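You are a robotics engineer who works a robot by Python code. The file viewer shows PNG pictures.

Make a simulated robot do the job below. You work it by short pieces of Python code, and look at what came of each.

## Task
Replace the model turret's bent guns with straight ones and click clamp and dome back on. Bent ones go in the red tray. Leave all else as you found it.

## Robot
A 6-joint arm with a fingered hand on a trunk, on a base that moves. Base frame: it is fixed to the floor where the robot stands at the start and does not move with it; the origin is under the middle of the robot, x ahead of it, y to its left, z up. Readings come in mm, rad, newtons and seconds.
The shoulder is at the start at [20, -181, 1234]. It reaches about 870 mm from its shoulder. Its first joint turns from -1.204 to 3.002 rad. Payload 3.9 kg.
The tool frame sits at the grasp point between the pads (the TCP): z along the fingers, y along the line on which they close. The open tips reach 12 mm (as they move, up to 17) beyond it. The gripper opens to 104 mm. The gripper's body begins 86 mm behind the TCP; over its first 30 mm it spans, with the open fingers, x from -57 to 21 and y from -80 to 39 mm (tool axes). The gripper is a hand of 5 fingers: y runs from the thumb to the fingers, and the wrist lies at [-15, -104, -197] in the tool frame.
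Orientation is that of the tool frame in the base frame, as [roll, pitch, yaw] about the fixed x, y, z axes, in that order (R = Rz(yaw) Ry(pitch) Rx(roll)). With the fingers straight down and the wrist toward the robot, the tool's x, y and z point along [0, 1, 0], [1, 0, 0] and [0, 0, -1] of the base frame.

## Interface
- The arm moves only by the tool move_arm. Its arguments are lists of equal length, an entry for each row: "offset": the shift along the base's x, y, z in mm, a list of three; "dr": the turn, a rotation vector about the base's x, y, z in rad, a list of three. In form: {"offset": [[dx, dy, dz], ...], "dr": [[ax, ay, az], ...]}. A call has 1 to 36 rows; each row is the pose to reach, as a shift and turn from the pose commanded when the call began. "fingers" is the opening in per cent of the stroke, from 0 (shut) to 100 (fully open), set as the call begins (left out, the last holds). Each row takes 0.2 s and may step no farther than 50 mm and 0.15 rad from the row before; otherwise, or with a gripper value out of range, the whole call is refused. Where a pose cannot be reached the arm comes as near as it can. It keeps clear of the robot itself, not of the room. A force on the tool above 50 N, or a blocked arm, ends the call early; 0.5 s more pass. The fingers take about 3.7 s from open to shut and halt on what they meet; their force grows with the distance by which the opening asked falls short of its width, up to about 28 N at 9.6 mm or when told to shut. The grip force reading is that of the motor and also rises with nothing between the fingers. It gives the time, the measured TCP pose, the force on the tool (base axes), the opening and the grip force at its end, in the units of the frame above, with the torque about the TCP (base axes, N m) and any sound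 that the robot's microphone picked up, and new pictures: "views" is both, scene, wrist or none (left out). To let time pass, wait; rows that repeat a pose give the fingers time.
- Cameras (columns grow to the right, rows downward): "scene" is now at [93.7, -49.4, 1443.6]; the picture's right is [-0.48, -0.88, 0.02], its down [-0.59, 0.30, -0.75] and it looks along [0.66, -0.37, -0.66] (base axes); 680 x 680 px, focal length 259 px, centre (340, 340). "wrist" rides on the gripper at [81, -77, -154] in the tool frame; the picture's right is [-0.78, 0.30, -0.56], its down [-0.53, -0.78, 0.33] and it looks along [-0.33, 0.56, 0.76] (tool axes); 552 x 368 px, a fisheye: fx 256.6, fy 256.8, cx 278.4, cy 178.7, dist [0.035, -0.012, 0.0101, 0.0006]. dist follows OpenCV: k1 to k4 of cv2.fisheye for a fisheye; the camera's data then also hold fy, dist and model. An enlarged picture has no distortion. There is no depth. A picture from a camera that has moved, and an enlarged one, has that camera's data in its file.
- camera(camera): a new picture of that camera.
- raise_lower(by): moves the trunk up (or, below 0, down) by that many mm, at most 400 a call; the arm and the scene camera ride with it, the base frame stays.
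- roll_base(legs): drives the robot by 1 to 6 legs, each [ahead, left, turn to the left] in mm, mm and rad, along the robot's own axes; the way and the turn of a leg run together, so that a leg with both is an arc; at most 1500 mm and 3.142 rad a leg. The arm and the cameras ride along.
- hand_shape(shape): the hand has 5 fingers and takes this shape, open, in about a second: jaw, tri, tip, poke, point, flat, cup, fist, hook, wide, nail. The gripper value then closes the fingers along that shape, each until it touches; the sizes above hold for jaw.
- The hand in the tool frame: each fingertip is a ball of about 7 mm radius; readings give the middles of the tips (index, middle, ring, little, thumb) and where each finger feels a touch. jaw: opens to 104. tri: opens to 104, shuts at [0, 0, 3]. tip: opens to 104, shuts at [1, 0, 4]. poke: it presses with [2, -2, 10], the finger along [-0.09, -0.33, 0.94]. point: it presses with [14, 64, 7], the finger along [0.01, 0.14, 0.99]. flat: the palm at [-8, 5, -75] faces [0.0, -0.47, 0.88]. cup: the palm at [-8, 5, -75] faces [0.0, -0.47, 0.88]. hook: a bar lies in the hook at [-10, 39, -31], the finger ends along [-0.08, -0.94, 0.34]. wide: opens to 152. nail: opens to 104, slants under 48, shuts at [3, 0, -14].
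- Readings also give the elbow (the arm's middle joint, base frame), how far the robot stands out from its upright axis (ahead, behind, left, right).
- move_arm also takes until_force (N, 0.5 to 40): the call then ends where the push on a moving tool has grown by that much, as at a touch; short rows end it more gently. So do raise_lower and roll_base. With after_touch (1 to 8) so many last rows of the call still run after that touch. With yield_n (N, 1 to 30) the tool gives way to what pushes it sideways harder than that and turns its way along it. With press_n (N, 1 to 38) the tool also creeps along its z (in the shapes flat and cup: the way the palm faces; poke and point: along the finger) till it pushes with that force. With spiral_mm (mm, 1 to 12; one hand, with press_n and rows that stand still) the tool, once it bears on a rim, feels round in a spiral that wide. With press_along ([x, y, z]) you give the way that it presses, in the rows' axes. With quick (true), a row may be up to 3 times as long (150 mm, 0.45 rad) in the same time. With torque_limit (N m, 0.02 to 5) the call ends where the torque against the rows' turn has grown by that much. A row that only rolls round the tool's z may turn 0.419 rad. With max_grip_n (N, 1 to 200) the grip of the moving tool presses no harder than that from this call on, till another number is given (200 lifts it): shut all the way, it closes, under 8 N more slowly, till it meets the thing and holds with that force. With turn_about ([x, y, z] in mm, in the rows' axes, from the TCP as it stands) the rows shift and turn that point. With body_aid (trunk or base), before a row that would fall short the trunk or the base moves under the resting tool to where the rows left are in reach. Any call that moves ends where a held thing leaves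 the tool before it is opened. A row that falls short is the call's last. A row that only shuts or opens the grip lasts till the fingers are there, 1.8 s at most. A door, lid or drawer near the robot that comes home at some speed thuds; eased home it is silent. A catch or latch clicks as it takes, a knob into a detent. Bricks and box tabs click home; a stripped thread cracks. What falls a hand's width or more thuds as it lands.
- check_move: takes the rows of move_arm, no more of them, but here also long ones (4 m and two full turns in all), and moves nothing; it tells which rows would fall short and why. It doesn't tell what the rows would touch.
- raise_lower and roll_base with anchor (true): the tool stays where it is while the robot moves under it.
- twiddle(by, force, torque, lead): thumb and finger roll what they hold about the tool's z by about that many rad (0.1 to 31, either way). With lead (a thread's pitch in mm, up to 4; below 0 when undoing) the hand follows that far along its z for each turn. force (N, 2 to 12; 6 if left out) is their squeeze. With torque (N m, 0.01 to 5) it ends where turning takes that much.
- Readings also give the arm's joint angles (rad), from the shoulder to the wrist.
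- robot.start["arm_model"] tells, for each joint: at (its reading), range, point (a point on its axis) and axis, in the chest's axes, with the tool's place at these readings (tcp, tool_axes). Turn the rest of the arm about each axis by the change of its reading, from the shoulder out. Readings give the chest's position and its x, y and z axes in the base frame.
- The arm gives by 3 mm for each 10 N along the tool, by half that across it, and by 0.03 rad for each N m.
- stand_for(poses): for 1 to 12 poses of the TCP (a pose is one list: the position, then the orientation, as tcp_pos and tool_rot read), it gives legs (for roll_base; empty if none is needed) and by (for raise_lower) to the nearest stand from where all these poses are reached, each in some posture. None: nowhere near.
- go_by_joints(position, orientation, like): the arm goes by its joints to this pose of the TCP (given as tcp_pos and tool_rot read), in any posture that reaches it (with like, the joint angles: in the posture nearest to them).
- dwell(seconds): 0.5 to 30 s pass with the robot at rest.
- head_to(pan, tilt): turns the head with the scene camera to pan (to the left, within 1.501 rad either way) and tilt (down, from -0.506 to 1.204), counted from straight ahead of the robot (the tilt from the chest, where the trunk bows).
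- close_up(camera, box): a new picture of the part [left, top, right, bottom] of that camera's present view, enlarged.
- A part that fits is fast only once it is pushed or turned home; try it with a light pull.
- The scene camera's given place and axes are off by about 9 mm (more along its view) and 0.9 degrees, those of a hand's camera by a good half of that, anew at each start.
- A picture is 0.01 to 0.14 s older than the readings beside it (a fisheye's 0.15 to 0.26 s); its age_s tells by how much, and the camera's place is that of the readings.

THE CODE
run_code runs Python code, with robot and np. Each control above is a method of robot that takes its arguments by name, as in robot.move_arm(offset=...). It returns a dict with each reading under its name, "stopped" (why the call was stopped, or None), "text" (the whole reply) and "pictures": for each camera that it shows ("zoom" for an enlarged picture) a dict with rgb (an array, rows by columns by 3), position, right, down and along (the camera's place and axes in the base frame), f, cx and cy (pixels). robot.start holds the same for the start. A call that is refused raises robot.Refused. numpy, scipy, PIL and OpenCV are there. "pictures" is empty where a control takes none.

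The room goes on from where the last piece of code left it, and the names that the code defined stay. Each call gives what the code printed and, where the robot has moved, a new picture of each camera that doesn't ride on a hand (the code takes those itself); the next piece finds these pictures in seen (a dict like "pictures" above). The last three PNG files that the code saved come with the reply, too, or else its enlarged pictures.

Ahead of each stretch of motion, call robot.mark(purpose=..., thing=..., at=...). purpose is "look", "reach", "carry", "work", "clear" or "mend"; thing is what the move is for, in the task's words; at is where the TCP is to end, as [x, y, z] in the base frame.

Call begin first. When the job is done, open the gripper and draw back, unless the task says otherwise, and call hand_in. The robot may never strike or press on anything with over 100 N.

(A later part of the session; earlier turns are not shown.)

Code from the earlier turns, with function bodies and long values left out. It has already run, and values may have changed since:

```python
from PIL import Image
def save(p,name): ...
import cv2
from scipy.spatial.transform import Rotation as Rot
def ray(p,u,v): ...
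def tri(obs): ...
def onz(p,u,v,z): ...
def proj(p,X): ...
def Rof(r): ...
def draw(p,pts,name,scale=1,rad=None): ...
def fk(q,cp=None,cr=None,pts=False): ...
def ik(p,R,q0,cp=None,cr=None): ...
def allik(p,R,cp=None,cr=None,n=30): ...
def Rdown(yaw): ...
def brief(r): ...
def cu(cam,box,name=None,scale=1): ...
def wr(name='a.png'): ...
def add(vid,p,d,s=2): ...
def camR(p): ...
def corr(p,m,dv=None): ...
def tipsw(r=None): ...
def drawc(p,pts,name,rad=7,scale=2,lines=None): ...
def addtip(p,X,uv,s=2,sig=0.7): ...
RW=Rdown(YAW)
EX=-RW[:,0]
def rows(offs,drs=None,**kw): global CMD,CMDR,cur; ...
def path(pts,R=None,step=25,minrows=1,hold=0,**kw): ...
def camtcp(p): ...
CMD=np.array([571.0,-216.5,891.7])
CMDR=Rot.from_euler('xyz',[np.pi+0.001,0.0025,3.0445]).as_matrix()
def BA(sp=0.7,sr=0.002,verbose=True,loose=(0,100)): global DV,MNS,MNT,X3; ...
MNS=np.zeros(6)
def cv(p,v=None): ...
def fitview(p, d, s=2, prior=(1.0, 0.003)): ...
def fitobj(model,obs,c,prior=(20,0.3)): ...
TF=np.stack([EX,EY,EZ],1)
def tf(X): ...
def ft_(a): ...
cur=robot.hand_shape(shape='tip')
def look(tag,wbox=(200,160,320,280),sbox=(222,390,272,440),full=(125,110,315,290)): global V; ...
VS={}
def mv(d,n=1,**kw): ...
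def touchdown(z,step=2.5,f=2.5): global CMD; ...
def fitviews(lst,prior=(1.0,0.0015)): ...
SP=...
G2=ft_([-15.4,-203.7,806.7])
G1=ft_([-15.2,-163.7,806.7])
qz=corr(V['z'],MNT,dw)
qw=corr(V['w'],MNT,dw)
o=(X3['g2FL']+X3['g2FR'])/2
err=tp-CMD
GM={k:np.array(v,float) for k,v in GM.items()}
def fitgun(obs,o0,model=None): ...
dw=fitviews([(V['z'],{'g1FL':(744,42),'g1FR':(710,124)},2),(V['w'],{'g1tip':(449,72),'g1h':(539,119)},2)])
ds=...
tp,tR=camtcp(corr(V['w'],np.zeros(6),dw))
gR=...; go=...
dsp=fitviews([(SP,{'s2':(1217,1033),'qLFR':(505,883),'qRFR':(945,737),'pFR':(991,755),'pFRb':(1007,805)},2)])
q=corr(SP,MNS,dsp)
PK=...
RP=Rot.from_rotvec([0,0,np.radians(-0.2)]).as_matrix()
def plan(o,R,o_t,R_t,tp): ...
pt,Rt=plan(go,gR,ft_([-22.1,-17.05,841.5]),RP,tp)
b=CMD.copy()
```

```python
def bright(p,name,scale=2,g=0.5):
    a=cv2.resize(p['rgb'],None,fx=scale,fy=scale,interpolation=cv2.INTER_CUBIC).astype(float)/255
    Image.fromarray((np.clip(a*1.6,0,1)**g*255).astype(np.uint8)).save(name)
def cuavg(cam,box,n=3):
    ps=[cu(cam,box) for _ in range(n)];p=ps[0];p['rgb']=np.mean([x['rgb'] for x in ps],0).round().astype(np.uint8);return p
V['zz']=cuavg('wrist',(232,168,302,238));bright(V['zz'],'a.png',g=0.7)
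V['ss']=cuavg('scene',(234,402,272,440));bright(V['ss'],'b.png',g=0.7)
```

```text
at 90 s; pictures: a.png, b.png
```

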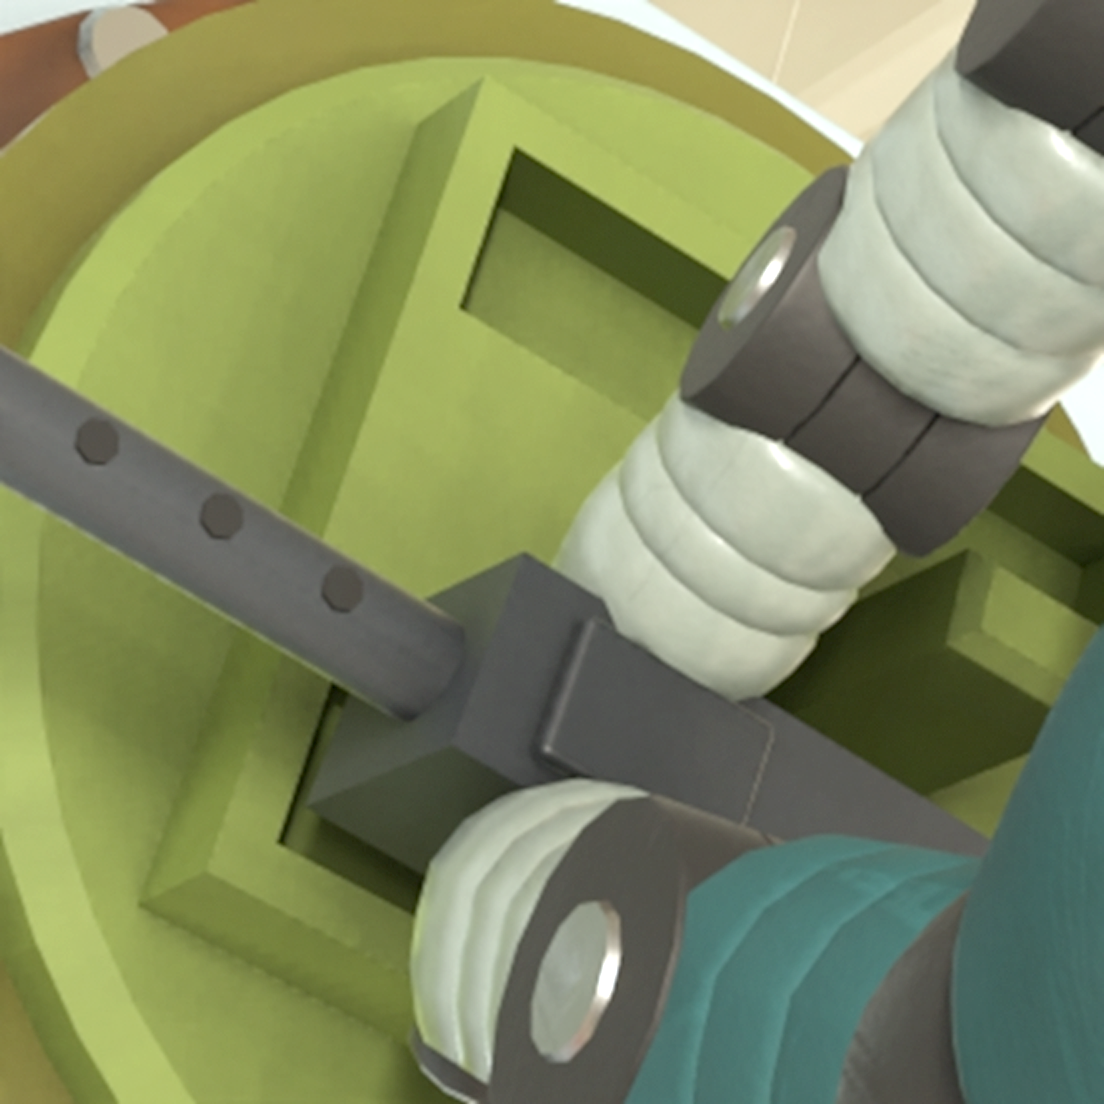

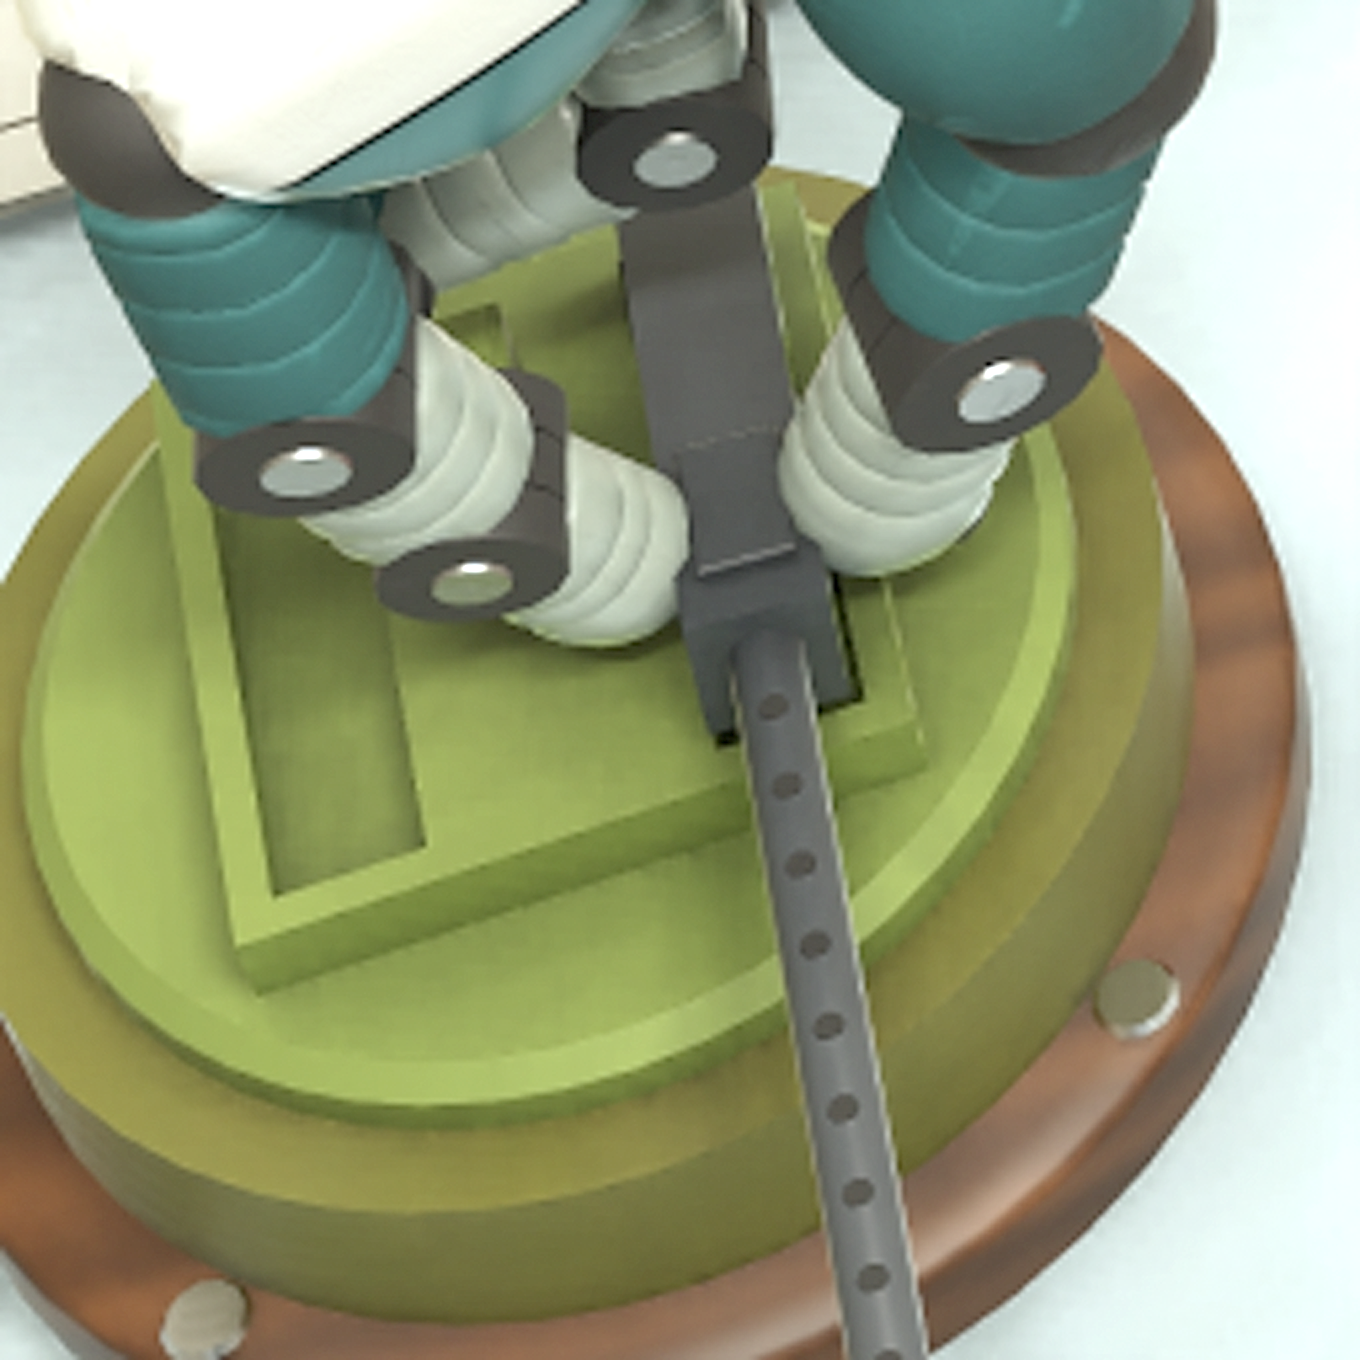

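```python
dw=fitviews([(V['zz'],{'qLFL':(514,147),'qLFR':(461,307),'qRFR':(278,842),'pFL':(485,78),'pFR':(208,870),'pFRb':(141,905)},2),(V['z'],{'s2':(145,682),'qLBL':(953,372)},2)])
ds=fitviews([(V['ss'],{'qLFL':(274,896),'qLFR':(427,845),'qRFL':(718,748),'qRFR':(864,699),'pFL':(236,946),'s2':(1138,997),'s1':(205,1320)},2)])
tp,tR=camtcp(corr(V['w'],np.zeros(6),dw));print(tf(tp),tf(CMD))
obs=[(corr(V['zz'],MNT,dw),{'FL':(525,553),'FR':(453,743),'h10':(342,590),'h9':(222,516),'h8':(97,441)},2),(corr(V['w'],MNT,dw),{'tip':(290,265),'h1':(395,316)},2),(corr(V['ss'],MNS,ds),{'h10':(773,706),'h9':(787,784),'h8':(800,863),'h3':(873,1277),'FL':(682,629),'FR':(823,583)},2),(corr(V['s'],MNS,ds),{'tip':(374,673),'h1':(363,603)},1)]
go,gR=fitgun(obs,ft_([-22.1,-17.05,841.5]))
X,e=tri([(corr(V['zz'],MNT,dw),307/2,806/2),(corr(V['ss'],MNS,ds),851/2,690/2)]);print('FRb',tf(X),e,gR.T@(X-go)@TF)
print({k:tf(go+gR@TF@GM[k]) for k in ('FRb','FLb','BL','BR')})
```

```text
view corr [-1.4  0.7  2. ] [0.9 0.2 1.5] [0.3 0.3 0.4 1.6 1.  0.4 0.2 0.7]
view corr [-0. -0.  0.] [0. 0. 0.] [0.  0.1 0.2 0.4 0.2 0.3 0.4]
[-12.2 -16.5 843.4] [-12.  -16.9 842.7]
obj shift [-0.9  0.1  0.1] rot deg [ 1.2 -0.1 -2.1] [0.2 0.1 0.2 0.2 0.2 0.2 0.2 0.2 0.2 0.2 0.2 0.2 0.2 0.2 0.4]
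origin [-23.1 -17.1 841.6] rot (turret axes) deg [ 1.18 -0.04 -2.07]
FRb [-23.2 -21.9 826.8] [0.2, 0.2] [  0.006  -5.149 -14.735]
{'FRb': array([-23.2, -22.3, 827. ]), 'FLb': array([-22.8, -11.3, 827.2]), 'BL': array([ 25.1, -13.3, 841.7]), 'BR': array([ 24.7, -24.3, 841.5])}
at 90 s; pictures: none, as the robot has not moved
```

```python
RP1=Rot.from_rotvec(np.radians(0.6)*EX).as_matrix()@RP
pt,Rt=plan(go,gR,ft_([-22.1,-17.2,839.8]),RP1,tp);print(tf(pt))
path([pt],R=Rt,minrows=2,hold=2)
def look2(tag,wz=(232,168,302,238),sz=(234,402,272,440),sb=(228,392,290,454)):
    global V
    V={'r':cur,'cmd':CMD.copy()};VS[tag]=V
    V['zz']=cuavg('wrist',wz,2);V['ss']=cuavg('scene',sz,2);V['w']=cu('wrist',(125,110,315,290));V['s']=cu('scene',sb)
    bright(V['zz'],'a.png',g=0.7);bright(V['ss'],'b.png',g=0.7)
    im=Image.new('RGB',(1104+680,1104));im.paste(Image.fromarray(V['w']['rgb']).resize((1104,1104),Image.BICUBIC),(0,0));im.paste(Image.fromarray(V['s']['rgb']),(1104,0));im.save('c.png')
look2(27)
```

```text
[-11.  -16.7 840.9]
{'stopped': None, 'time': 90.6, 'tcp_pos': [557.1, -234.2, 841.0], 'tool_rot': [3.101, -0.001, 3.033], 'wrist_force': [0.8, 0.4, -0.2], 'wrist_torque': [0.03, 0.0, 0.0], 'finger_gap': 7.3, 'grasp_force': 10.3}
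   mean force: [0.08, -0.13, -0.07] | fingertips: [[1.2, 9.5, 3.7], [-8.4, -1.8, -58.4], [-25.1, -5.1, -65.9], [-36.7, -5.8, -70.9], [0.4, -11.8, 3.2]] | touch: [[0.6, 4.7, 4.3], -, -, -, [0.8, -5.9, 2.4]] | joint angles: [0.597, 0.093, 0.0, 1.176, -2.377, 1.656, 1.733] | joints allow a turn about the tool's z of: [1.047, -1.222]
   CMD [ 557.1 -233.8  840.9]
at 91 s; pictures: scene, a.png, b.png, c.png
```

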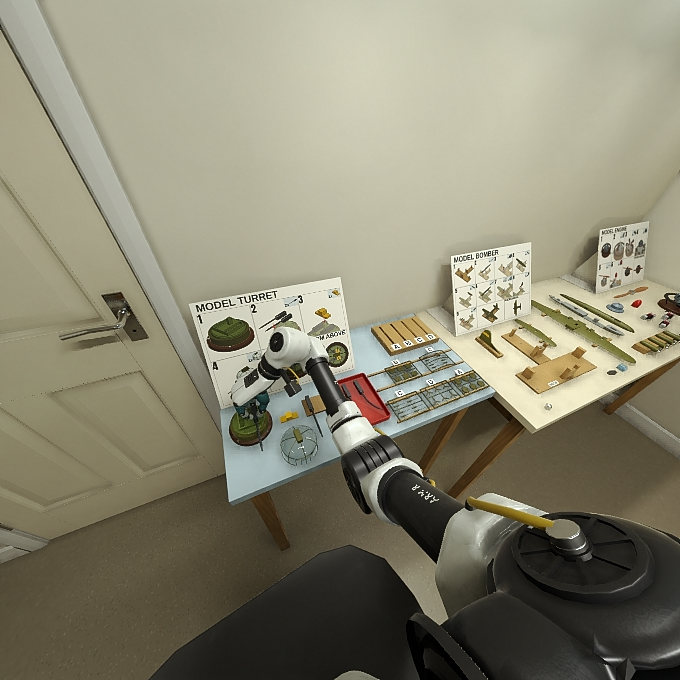

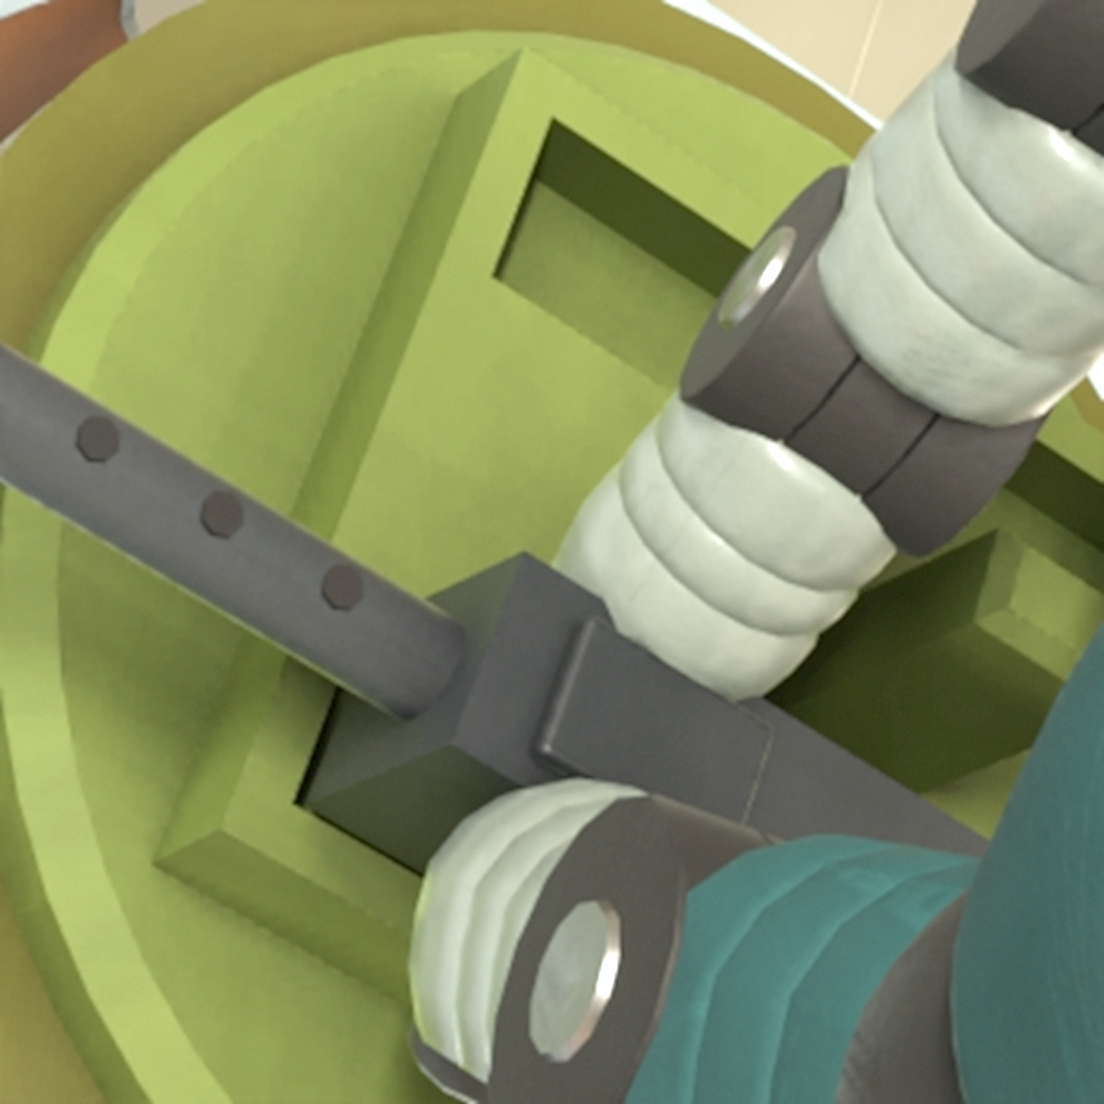

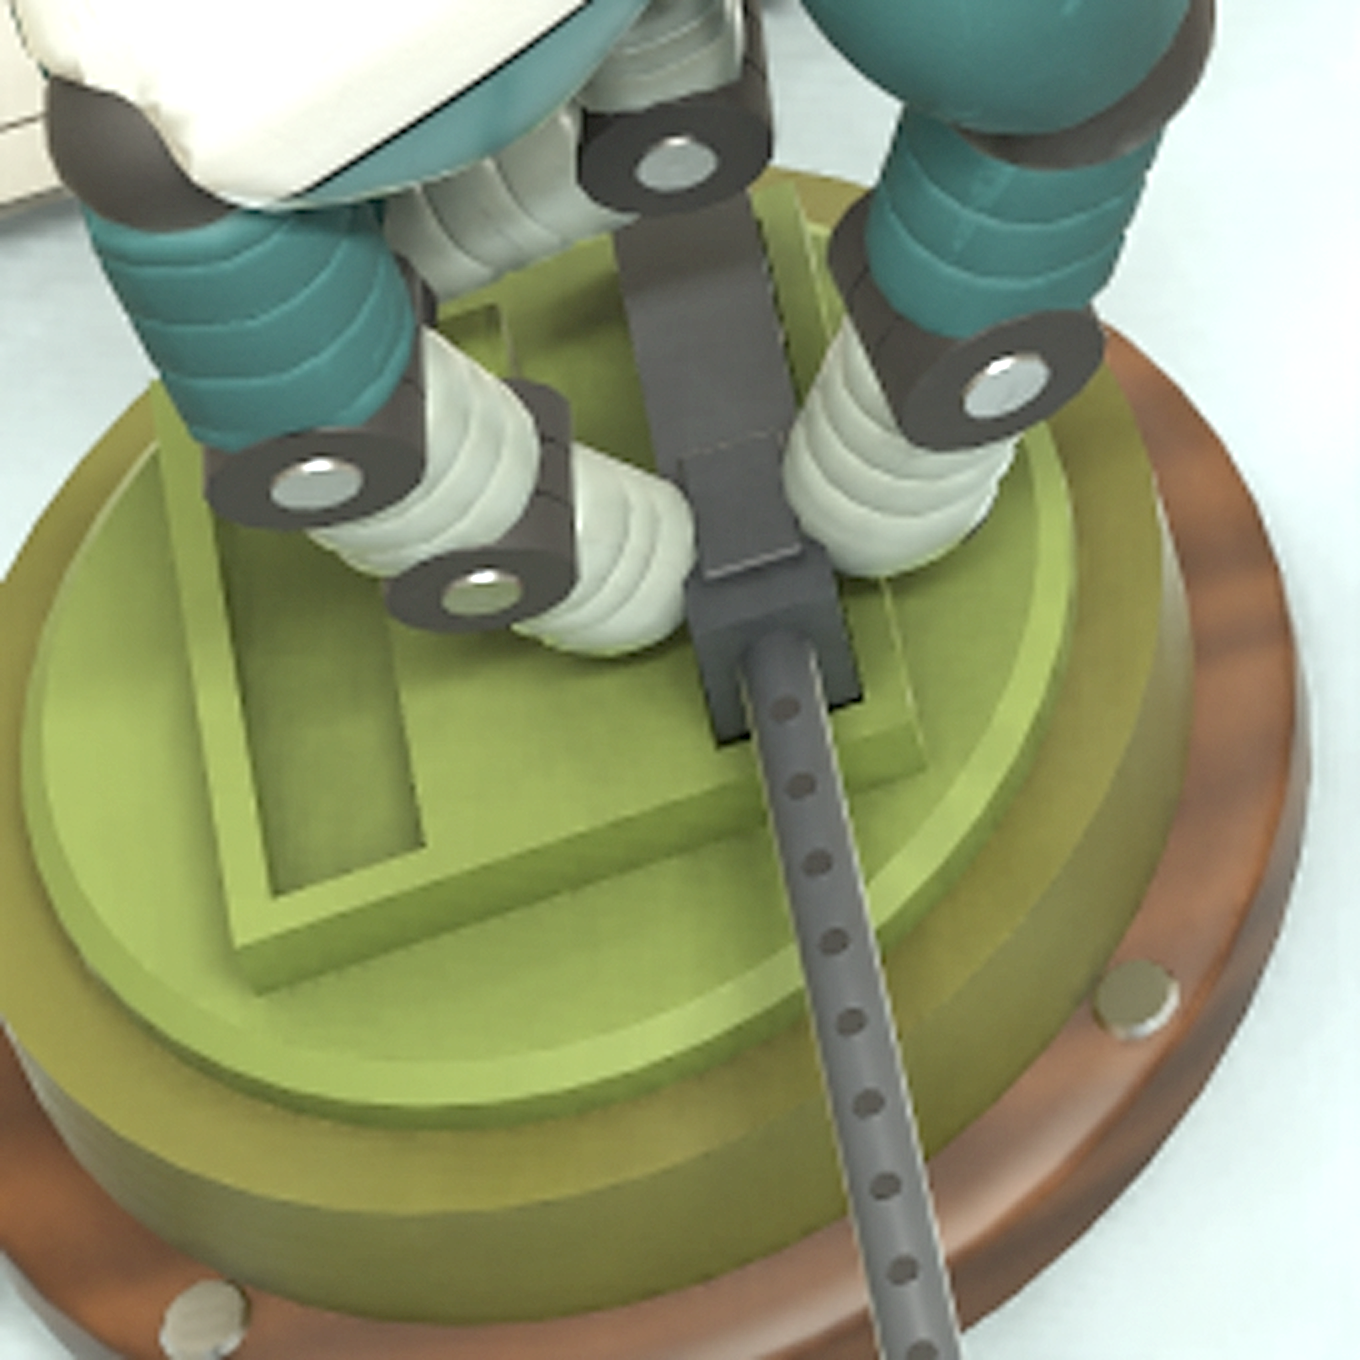

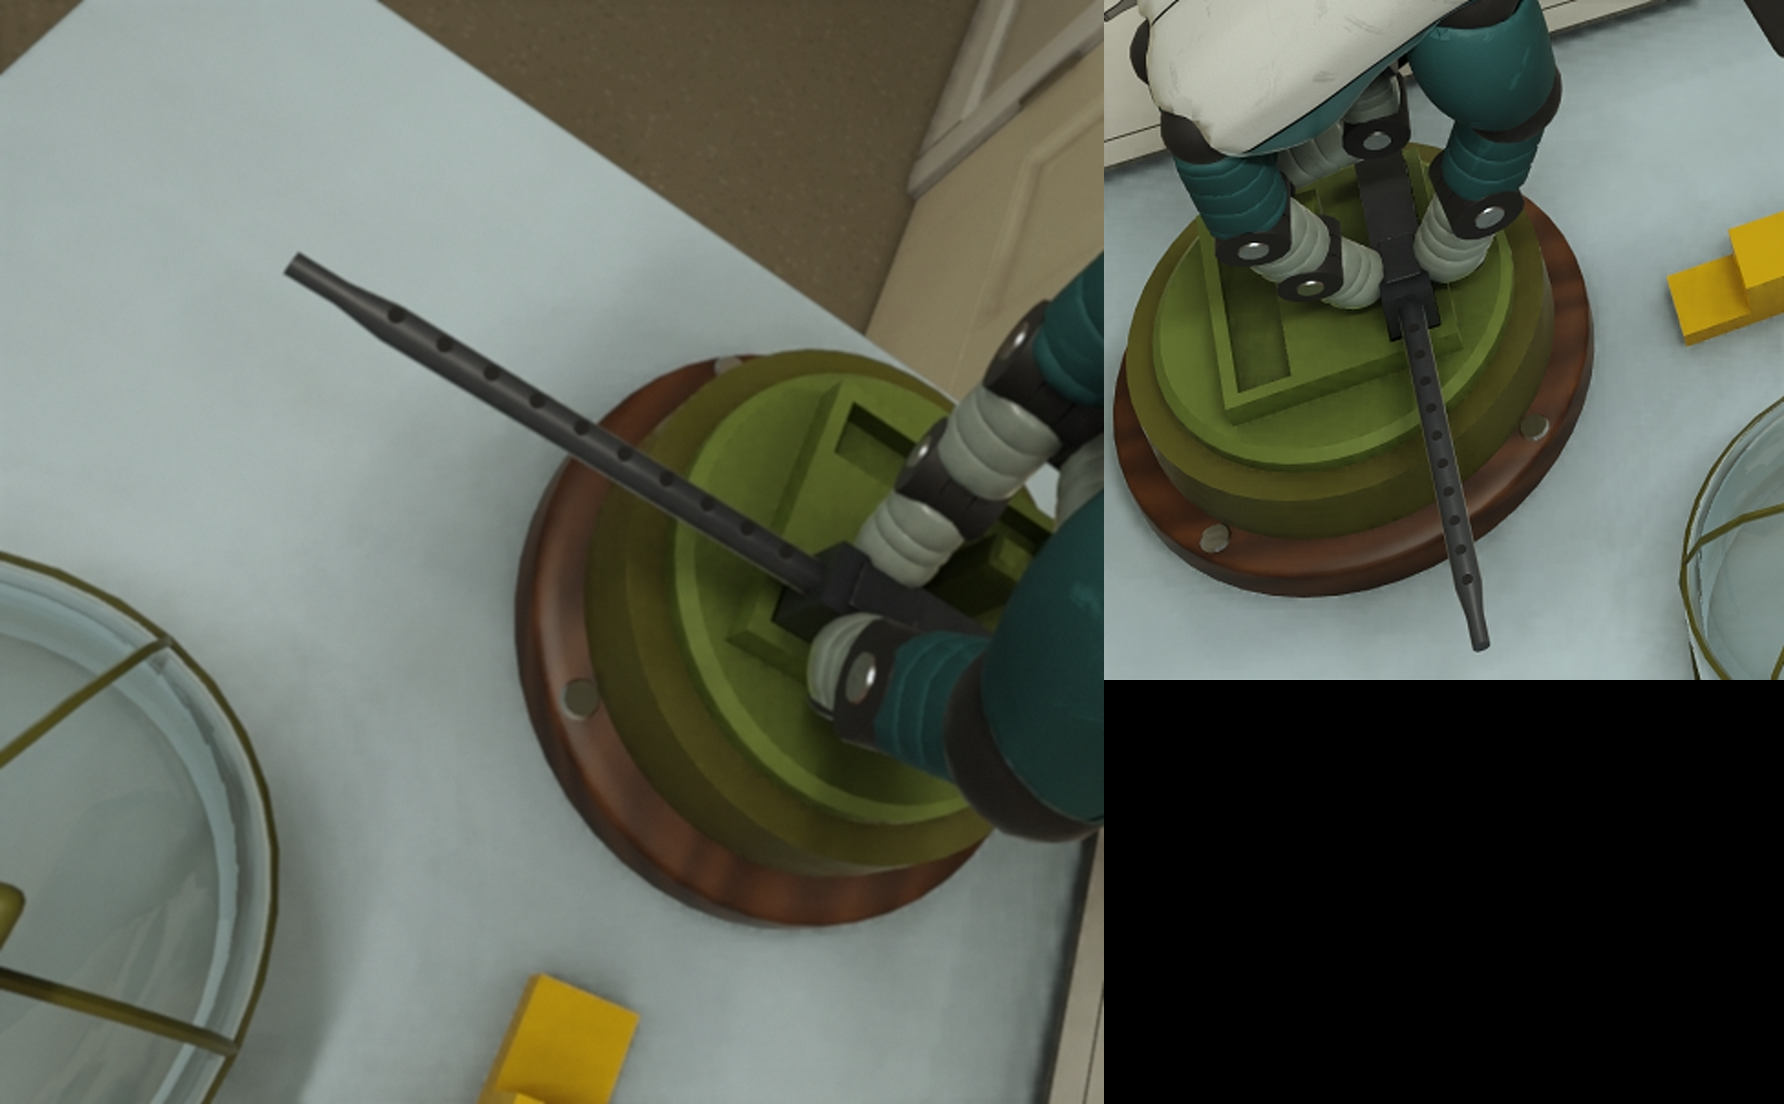

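```python
dw=fitviews([(V['zz'],{'qLFL':(553,117),'qLFR':(493,275),'qRFR':(294,802),'pFL':(525,48),'pFR':(223,828),'pFRb':(155,862)},2),(V['w'],{'s2':(580,698)},2)])
ds=fitviews([(V['ss'],{'qLFL':(274,896),'qLFR':(427,845),'qRFL':(718,748),'qRFR':(864,699),'pFL':(236,946),'s2':(1138,997),'s1':(205,1320)},2)])
tp,tR=camtcp(corr(V['w'],np.zeros(6),dw));print(tf(tp),tf(CMD))
obs=[(corr(V['zz'],MNT,dw),{'FL':(525,552),'FR':(453,742),'h10':(342,588),'h9':(222,513),'h8':(97,438)},2),(corr(V['w'],MNT,dw),{'tip':(291,263),'h1':(397,314)},2),(corr(V['ss'],MNS,ds),{'h10':(785,708),'h9':(801,785),'h8':(818,862),'h3':(903,1270)},2),(corr(V['s'],MNS,ds),{'tip':(1481-1104,647),'h1':(1467-1104,579)},1)]
go,gR=fitgun(obs,ft_([-22.1,-17.05,839.5]))
print({k:tf(go+gR@TF@GM[k]) for k in ('FRb','FLb','BL','BR')})
e=ft_([-22.1,-17.15,0])[:2]-go[:2];print(e)
if np.abs(e).max()<0.45:
    robot.mark(purpose='carry',thing='straight gun',at=list(CMD-[0,0,6]))
    z0=CMD[2]
    touchdown(z0-(go[2]-833.2),step=1.2,f=3)
    look2(28)
```

```text
view corr [-0.   0.   2.5] [ 0.1 -0.4  1.2] [0.6 0.2 0.3 1.7 0.6 0.2 0.6]
view corr [-0.1 -0.   0. ] [-0.  0.  0.] [0.  0.1 0.2 0.4 0.2 0.3 0.4]
[-11.5 -17.5 841.1] [-11.  -16.7 840.9]
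obj shift [ 0.  -0.8 -0.8] rot deg [ 3.2  0.1 -0.5] [0.2 0.1 0.1 0.1 0.1 0.5 0.1 0.2 0.2 0.1 0.1 0.2 0.1]
origin [-22.  -17.8 838.7] rot (turret axes) deg [ 3.22  0.42 -0.52]
{'FRb': array([-22.2, -22.5, 823.9]), 'FLb': array([-22.1, -11.5, 824.5]), 'BL': array([ 26. , -12.7, 838.7]), 'BR': array([ 25.9, -23.7, 838. ])}
[-0.024  0.669]
at 91 s; pictures: none, as the robot has not moved
```

```python
robot.mark(purpose='carry',thing='straight gun',at=list(CMD-[0,0,6]))
t=CMD+TF@[0,0.3,-5.8]
path([t],step=1.2,until_force=3,hold=1)
CMD[:2]=t[:2]
look2(28)
```

```text
{'stopped': None, 'time': 92.2, 'tcp_pos': [555.7, -234.5, 836.8], 'tool_rot': [3.101, -0.001, 3.033], 'wrist_force': [0.5, -1.1, 3.1], 'wrist_torque': [0.0, 0.02, 0.0], 'finger_gap': 7.0, 'grasp_force': 10.0}
   fingertips: [[1.2, 9.5, 3.7], [-8.4, -1.8, -58.4], [-25.1, -5.1, -65.9], [-36.7, -5.8, -70.9], [0.4, -11.8, 3.2]] | touch: [[0.9, 5.1, 5.1], -, -, -, [0.8, -6.4, 3.1]] | joint angles: [0.593, 0.091, 0.0, 1.164, -2.379, 1.646, 1.723] | joints allow a turn about the tool's z of: [1.047, -1.222]
   CMD [ 557.1 -233.5  835.1]
at 92 s; pictures: scene, a.png, b.png, c.png
```

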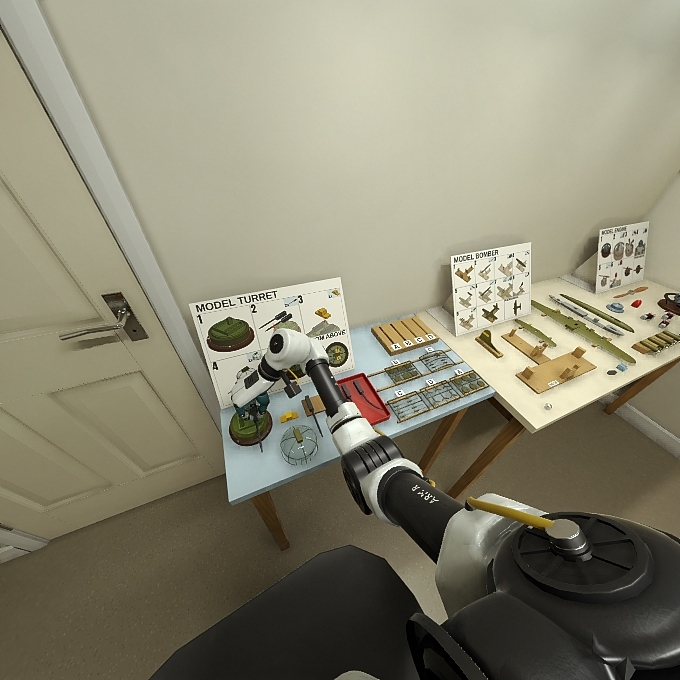

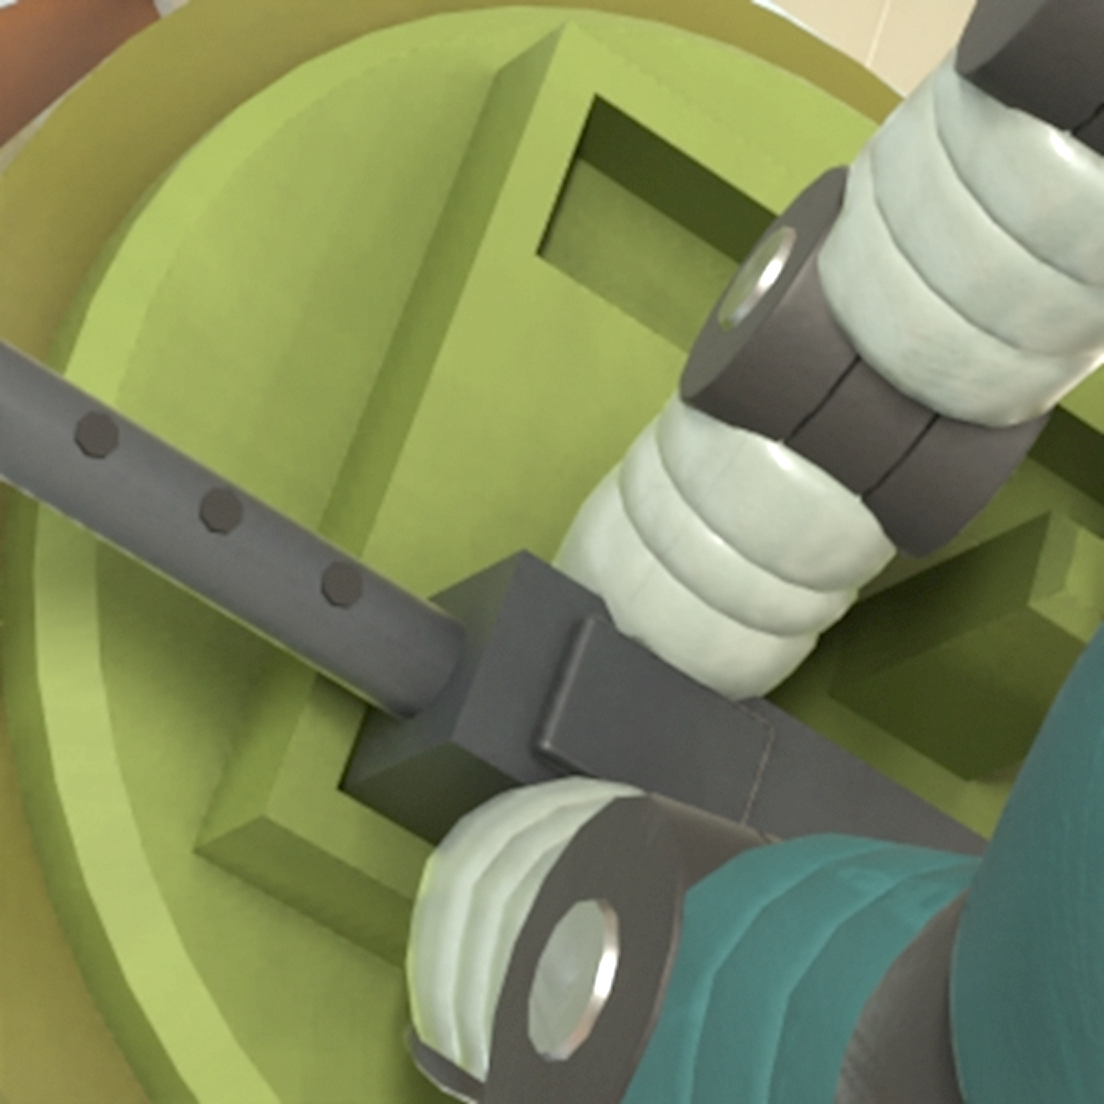

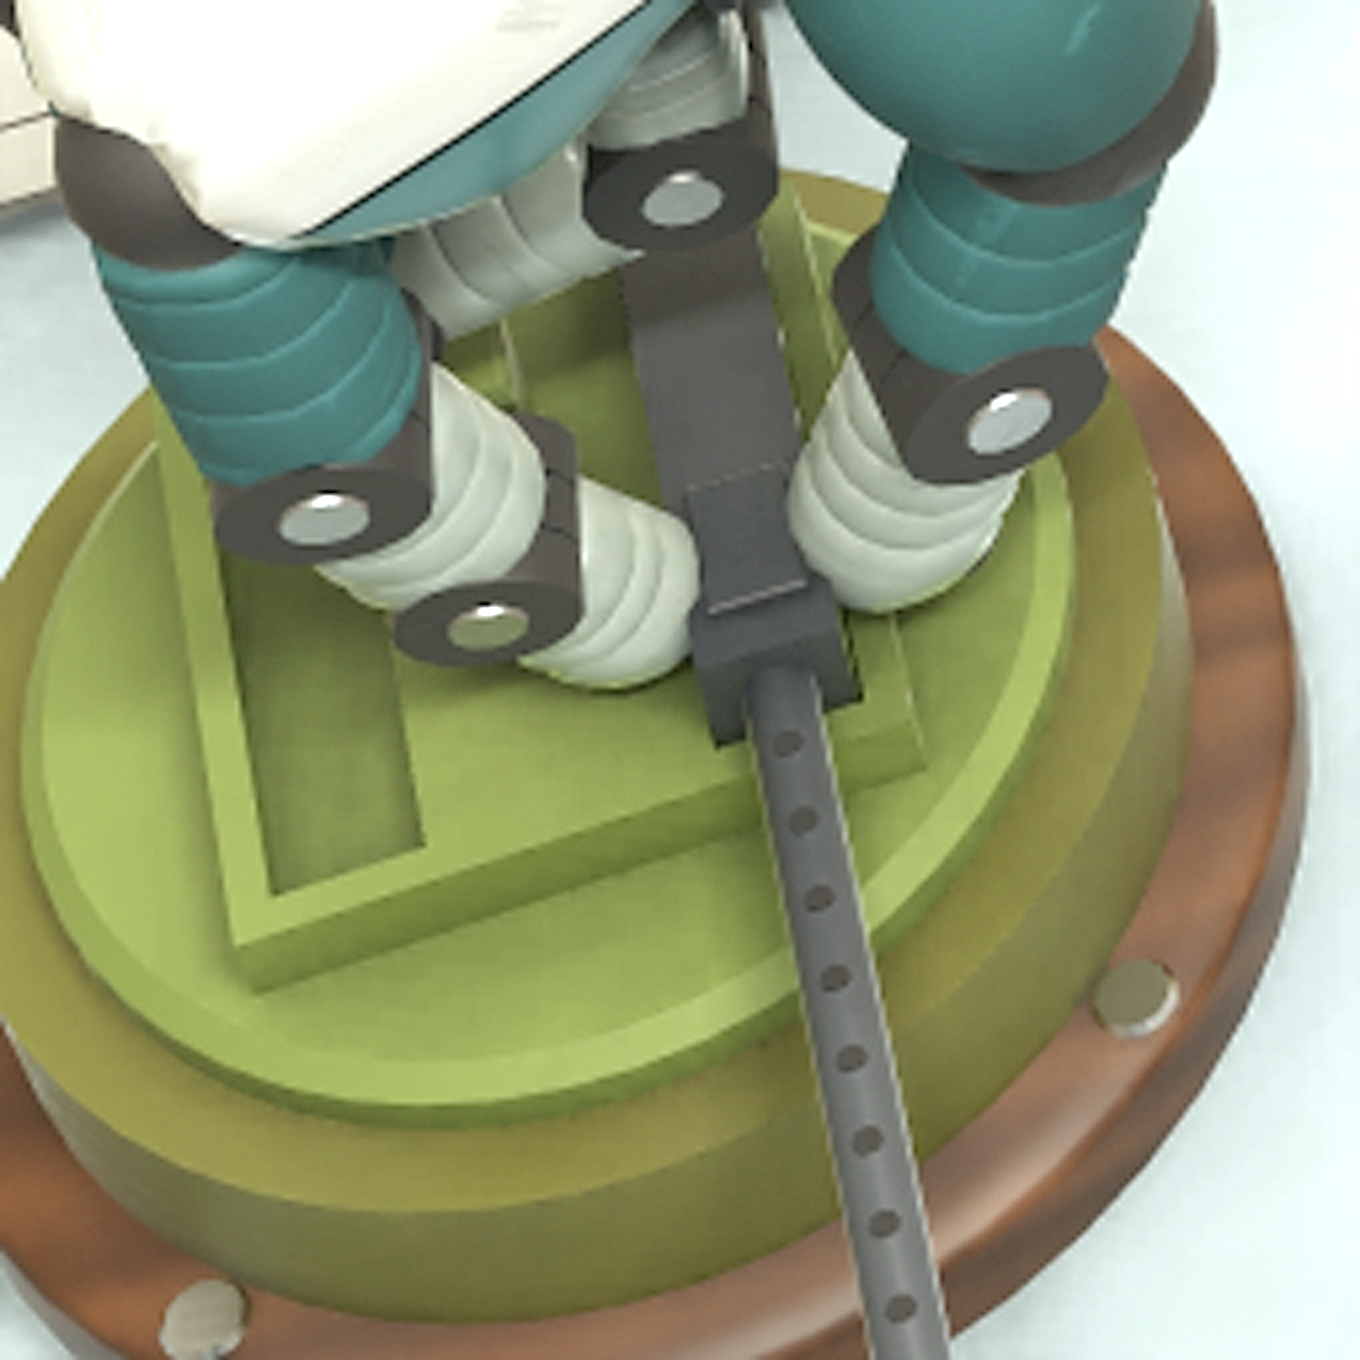

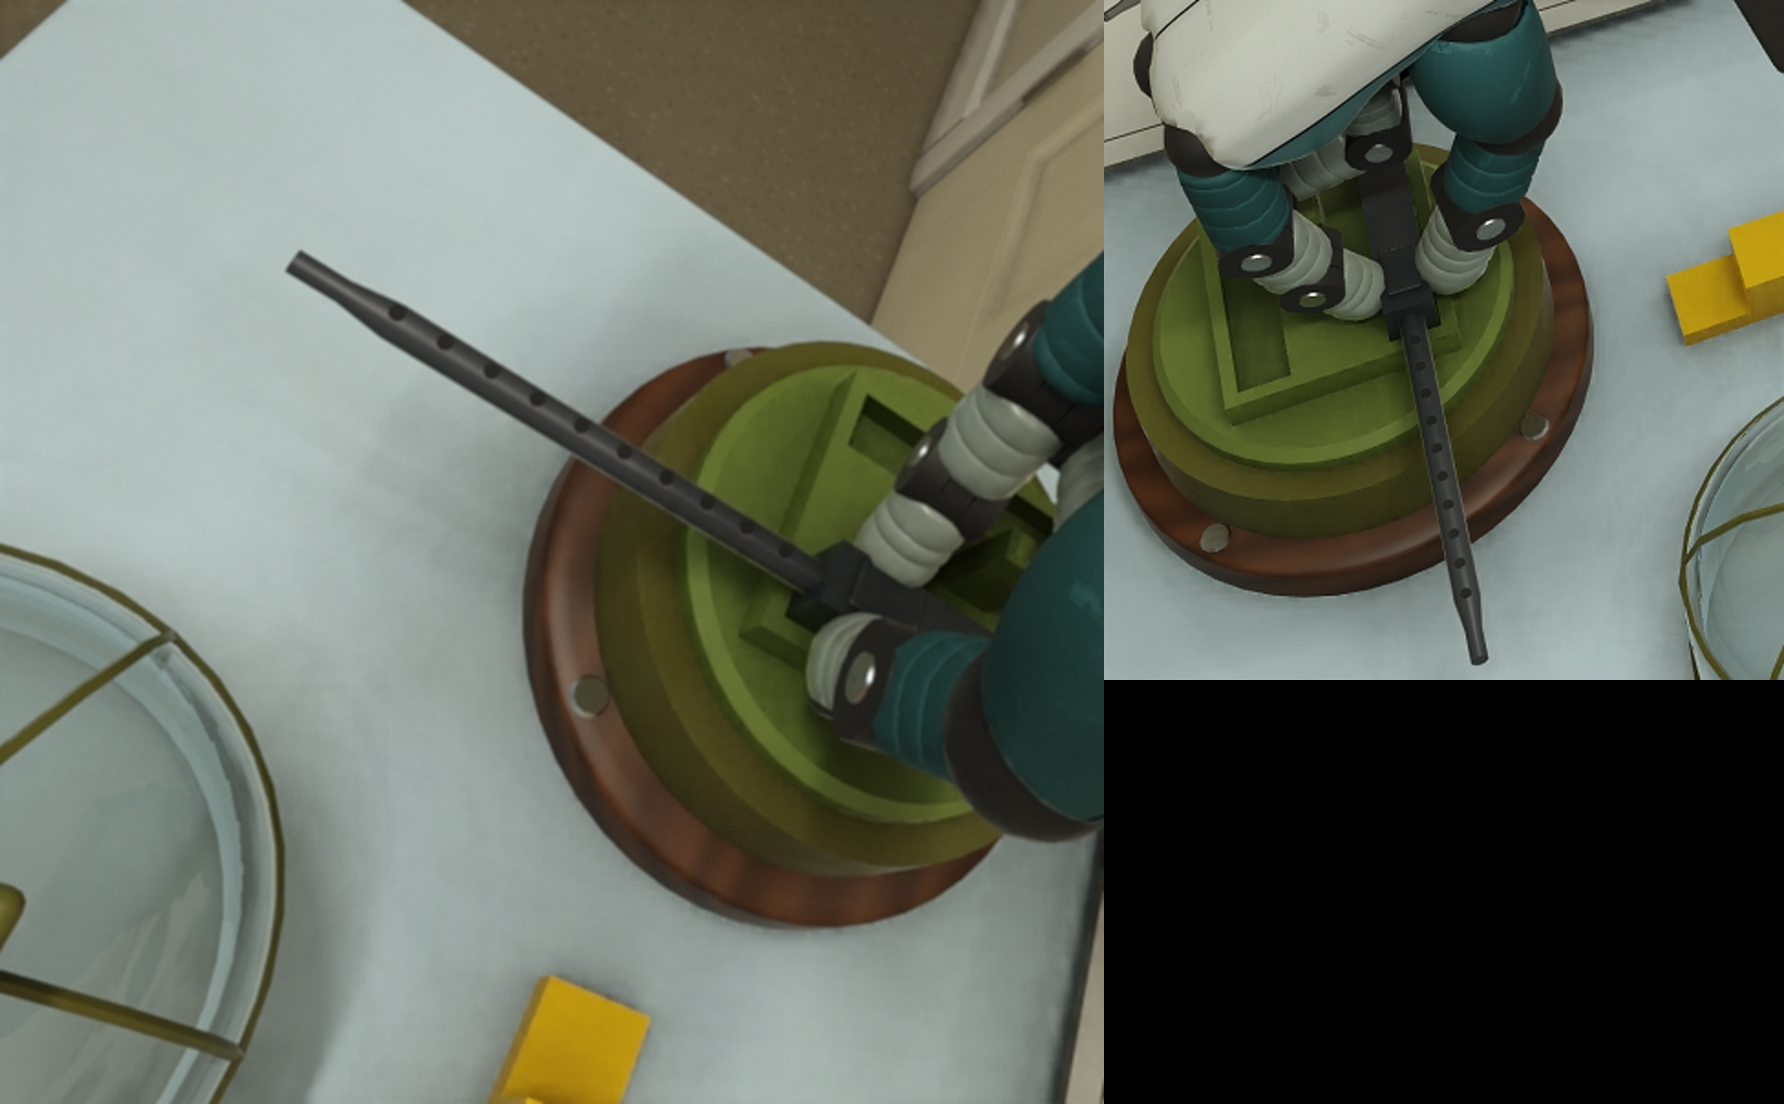

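```python
dw=fitviews([(V['zz'],{'qLFL':(596,93),'qLFR':(536,254),'qRFR':(337,789),'pFL':(568,22),'pFR':(265,816),'pFRb':(194,850)},2),(V['w'],{'s2':(590,695)},2)])
X,e=tri([(corr(V['zz'],MNT,dw),341/2,585/2),(corr(V['ss'],MNS,ds),789/2,743/2)]);print(tf(X),e,tf(X3['hr10']))
X1,e=tri([(corr(V['w'],MNT,dw),397/2,312/2),(corr(V['s'],MNS,ds),1465-1104,593)]);print(tf(X1),e)
if X[2]<831.8 and X1[2]<832.5:
    robot.mark(purpose='clear',thing='straight gun',at=list(CMD+[0,0,25]))
    rows([[0,0,0]],fingers=18)
    robot.mark(purpose='reach',thing='straight gun',at=list(G1))
    b=CMD.copy()
    path([b+[0,0,8],b+[0,0,22],b+[-3,-30,28],G1+[3,40,40],G1+[0,0,22],G1+[0,0,13]],R=Rot.from_rotvec([0,0,-0.003]).as_matrix()@RW,step=[4,7,16,32,22,5],hold=1)
    look(29,sbox=(285,385,335,435))
    SP=cu('scene',[228,396,286,454],'a.png',2)
```

```text
view corr [1.2 0.2 1.5] [ 0.1 -0.5 -0.1] [0.7 0.6 0.2 0.7 0.6 0.2 0.8]
[-29.  -16.8 830.7] [0.0, 0.0] [-29.4 -17.  830.8]
[-93.7 -15.8 830.8] [0.2, 0.2]
{'stopped': None, 'time': 93.6, 'tcp_pos': [555.7, -234.7, 836.4], 'tool_rot': [3.101, -0.001, 3.033], 'wrist_force': [-0.1, -0.7, 0.9], 'wrist_torque': [0.05, -0.01, -0.01], 'finger_gap': 19.1, 'grasp_force': 0.0}
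   mean force: [-0.16, -0.58, 1.75] | fingertips: [[1.2, 16.5, 4.2], [-8.4, -1.8, -58.4], [-25.1, -5.1, -65.9], [-36.7, -5.8, -70.9], [-0.2, -16.8, 2.7]] | touch: [[2.4, 16.9, 11.4], -, -, -, -] | joint angles: [0.593, 0.091, 0.0, 1.164, -2.379, 1.644, 1.723] | joints allow a turn about the tool's z of: [1.047, -1.222]
   CMD [ 557.1 -233.5  835.1]
{'stopped': None, 'time': 96.7, 'tcp_pos': [540.2, -379.5, 819.5], 'tool_rot': [-3.138, 0.002, 3.051], 'wrist_force': [0.1, 0.0, 0.1], 'wrist_torque': [0.01, 0.0, 0.02], 'finger_gap': 19.9, 'grasp_force': 0.0}
   fingertips: [[-1.0, 17.0, 5.1], [-8.7, -4.7, -46.6], [-25.0, -6.5, -57.0], [-36.0, -8.8, -61.7], [-0.2, -16.8, 2.7]] | joint angles: [0.559, 0.375, 0.0, 1.1, -2.175, 1.677, 1.555] | joints allow a turn about the tool's z of: [1.222, -0.698]
   CMD [ 539.4 -379.8  819.7]
camtcp [ 538.6 -379.8  819.3] [-3.138  0.002  3.05 ]
at 97 s; pictures: scene, b.png, c.png, a.png
```

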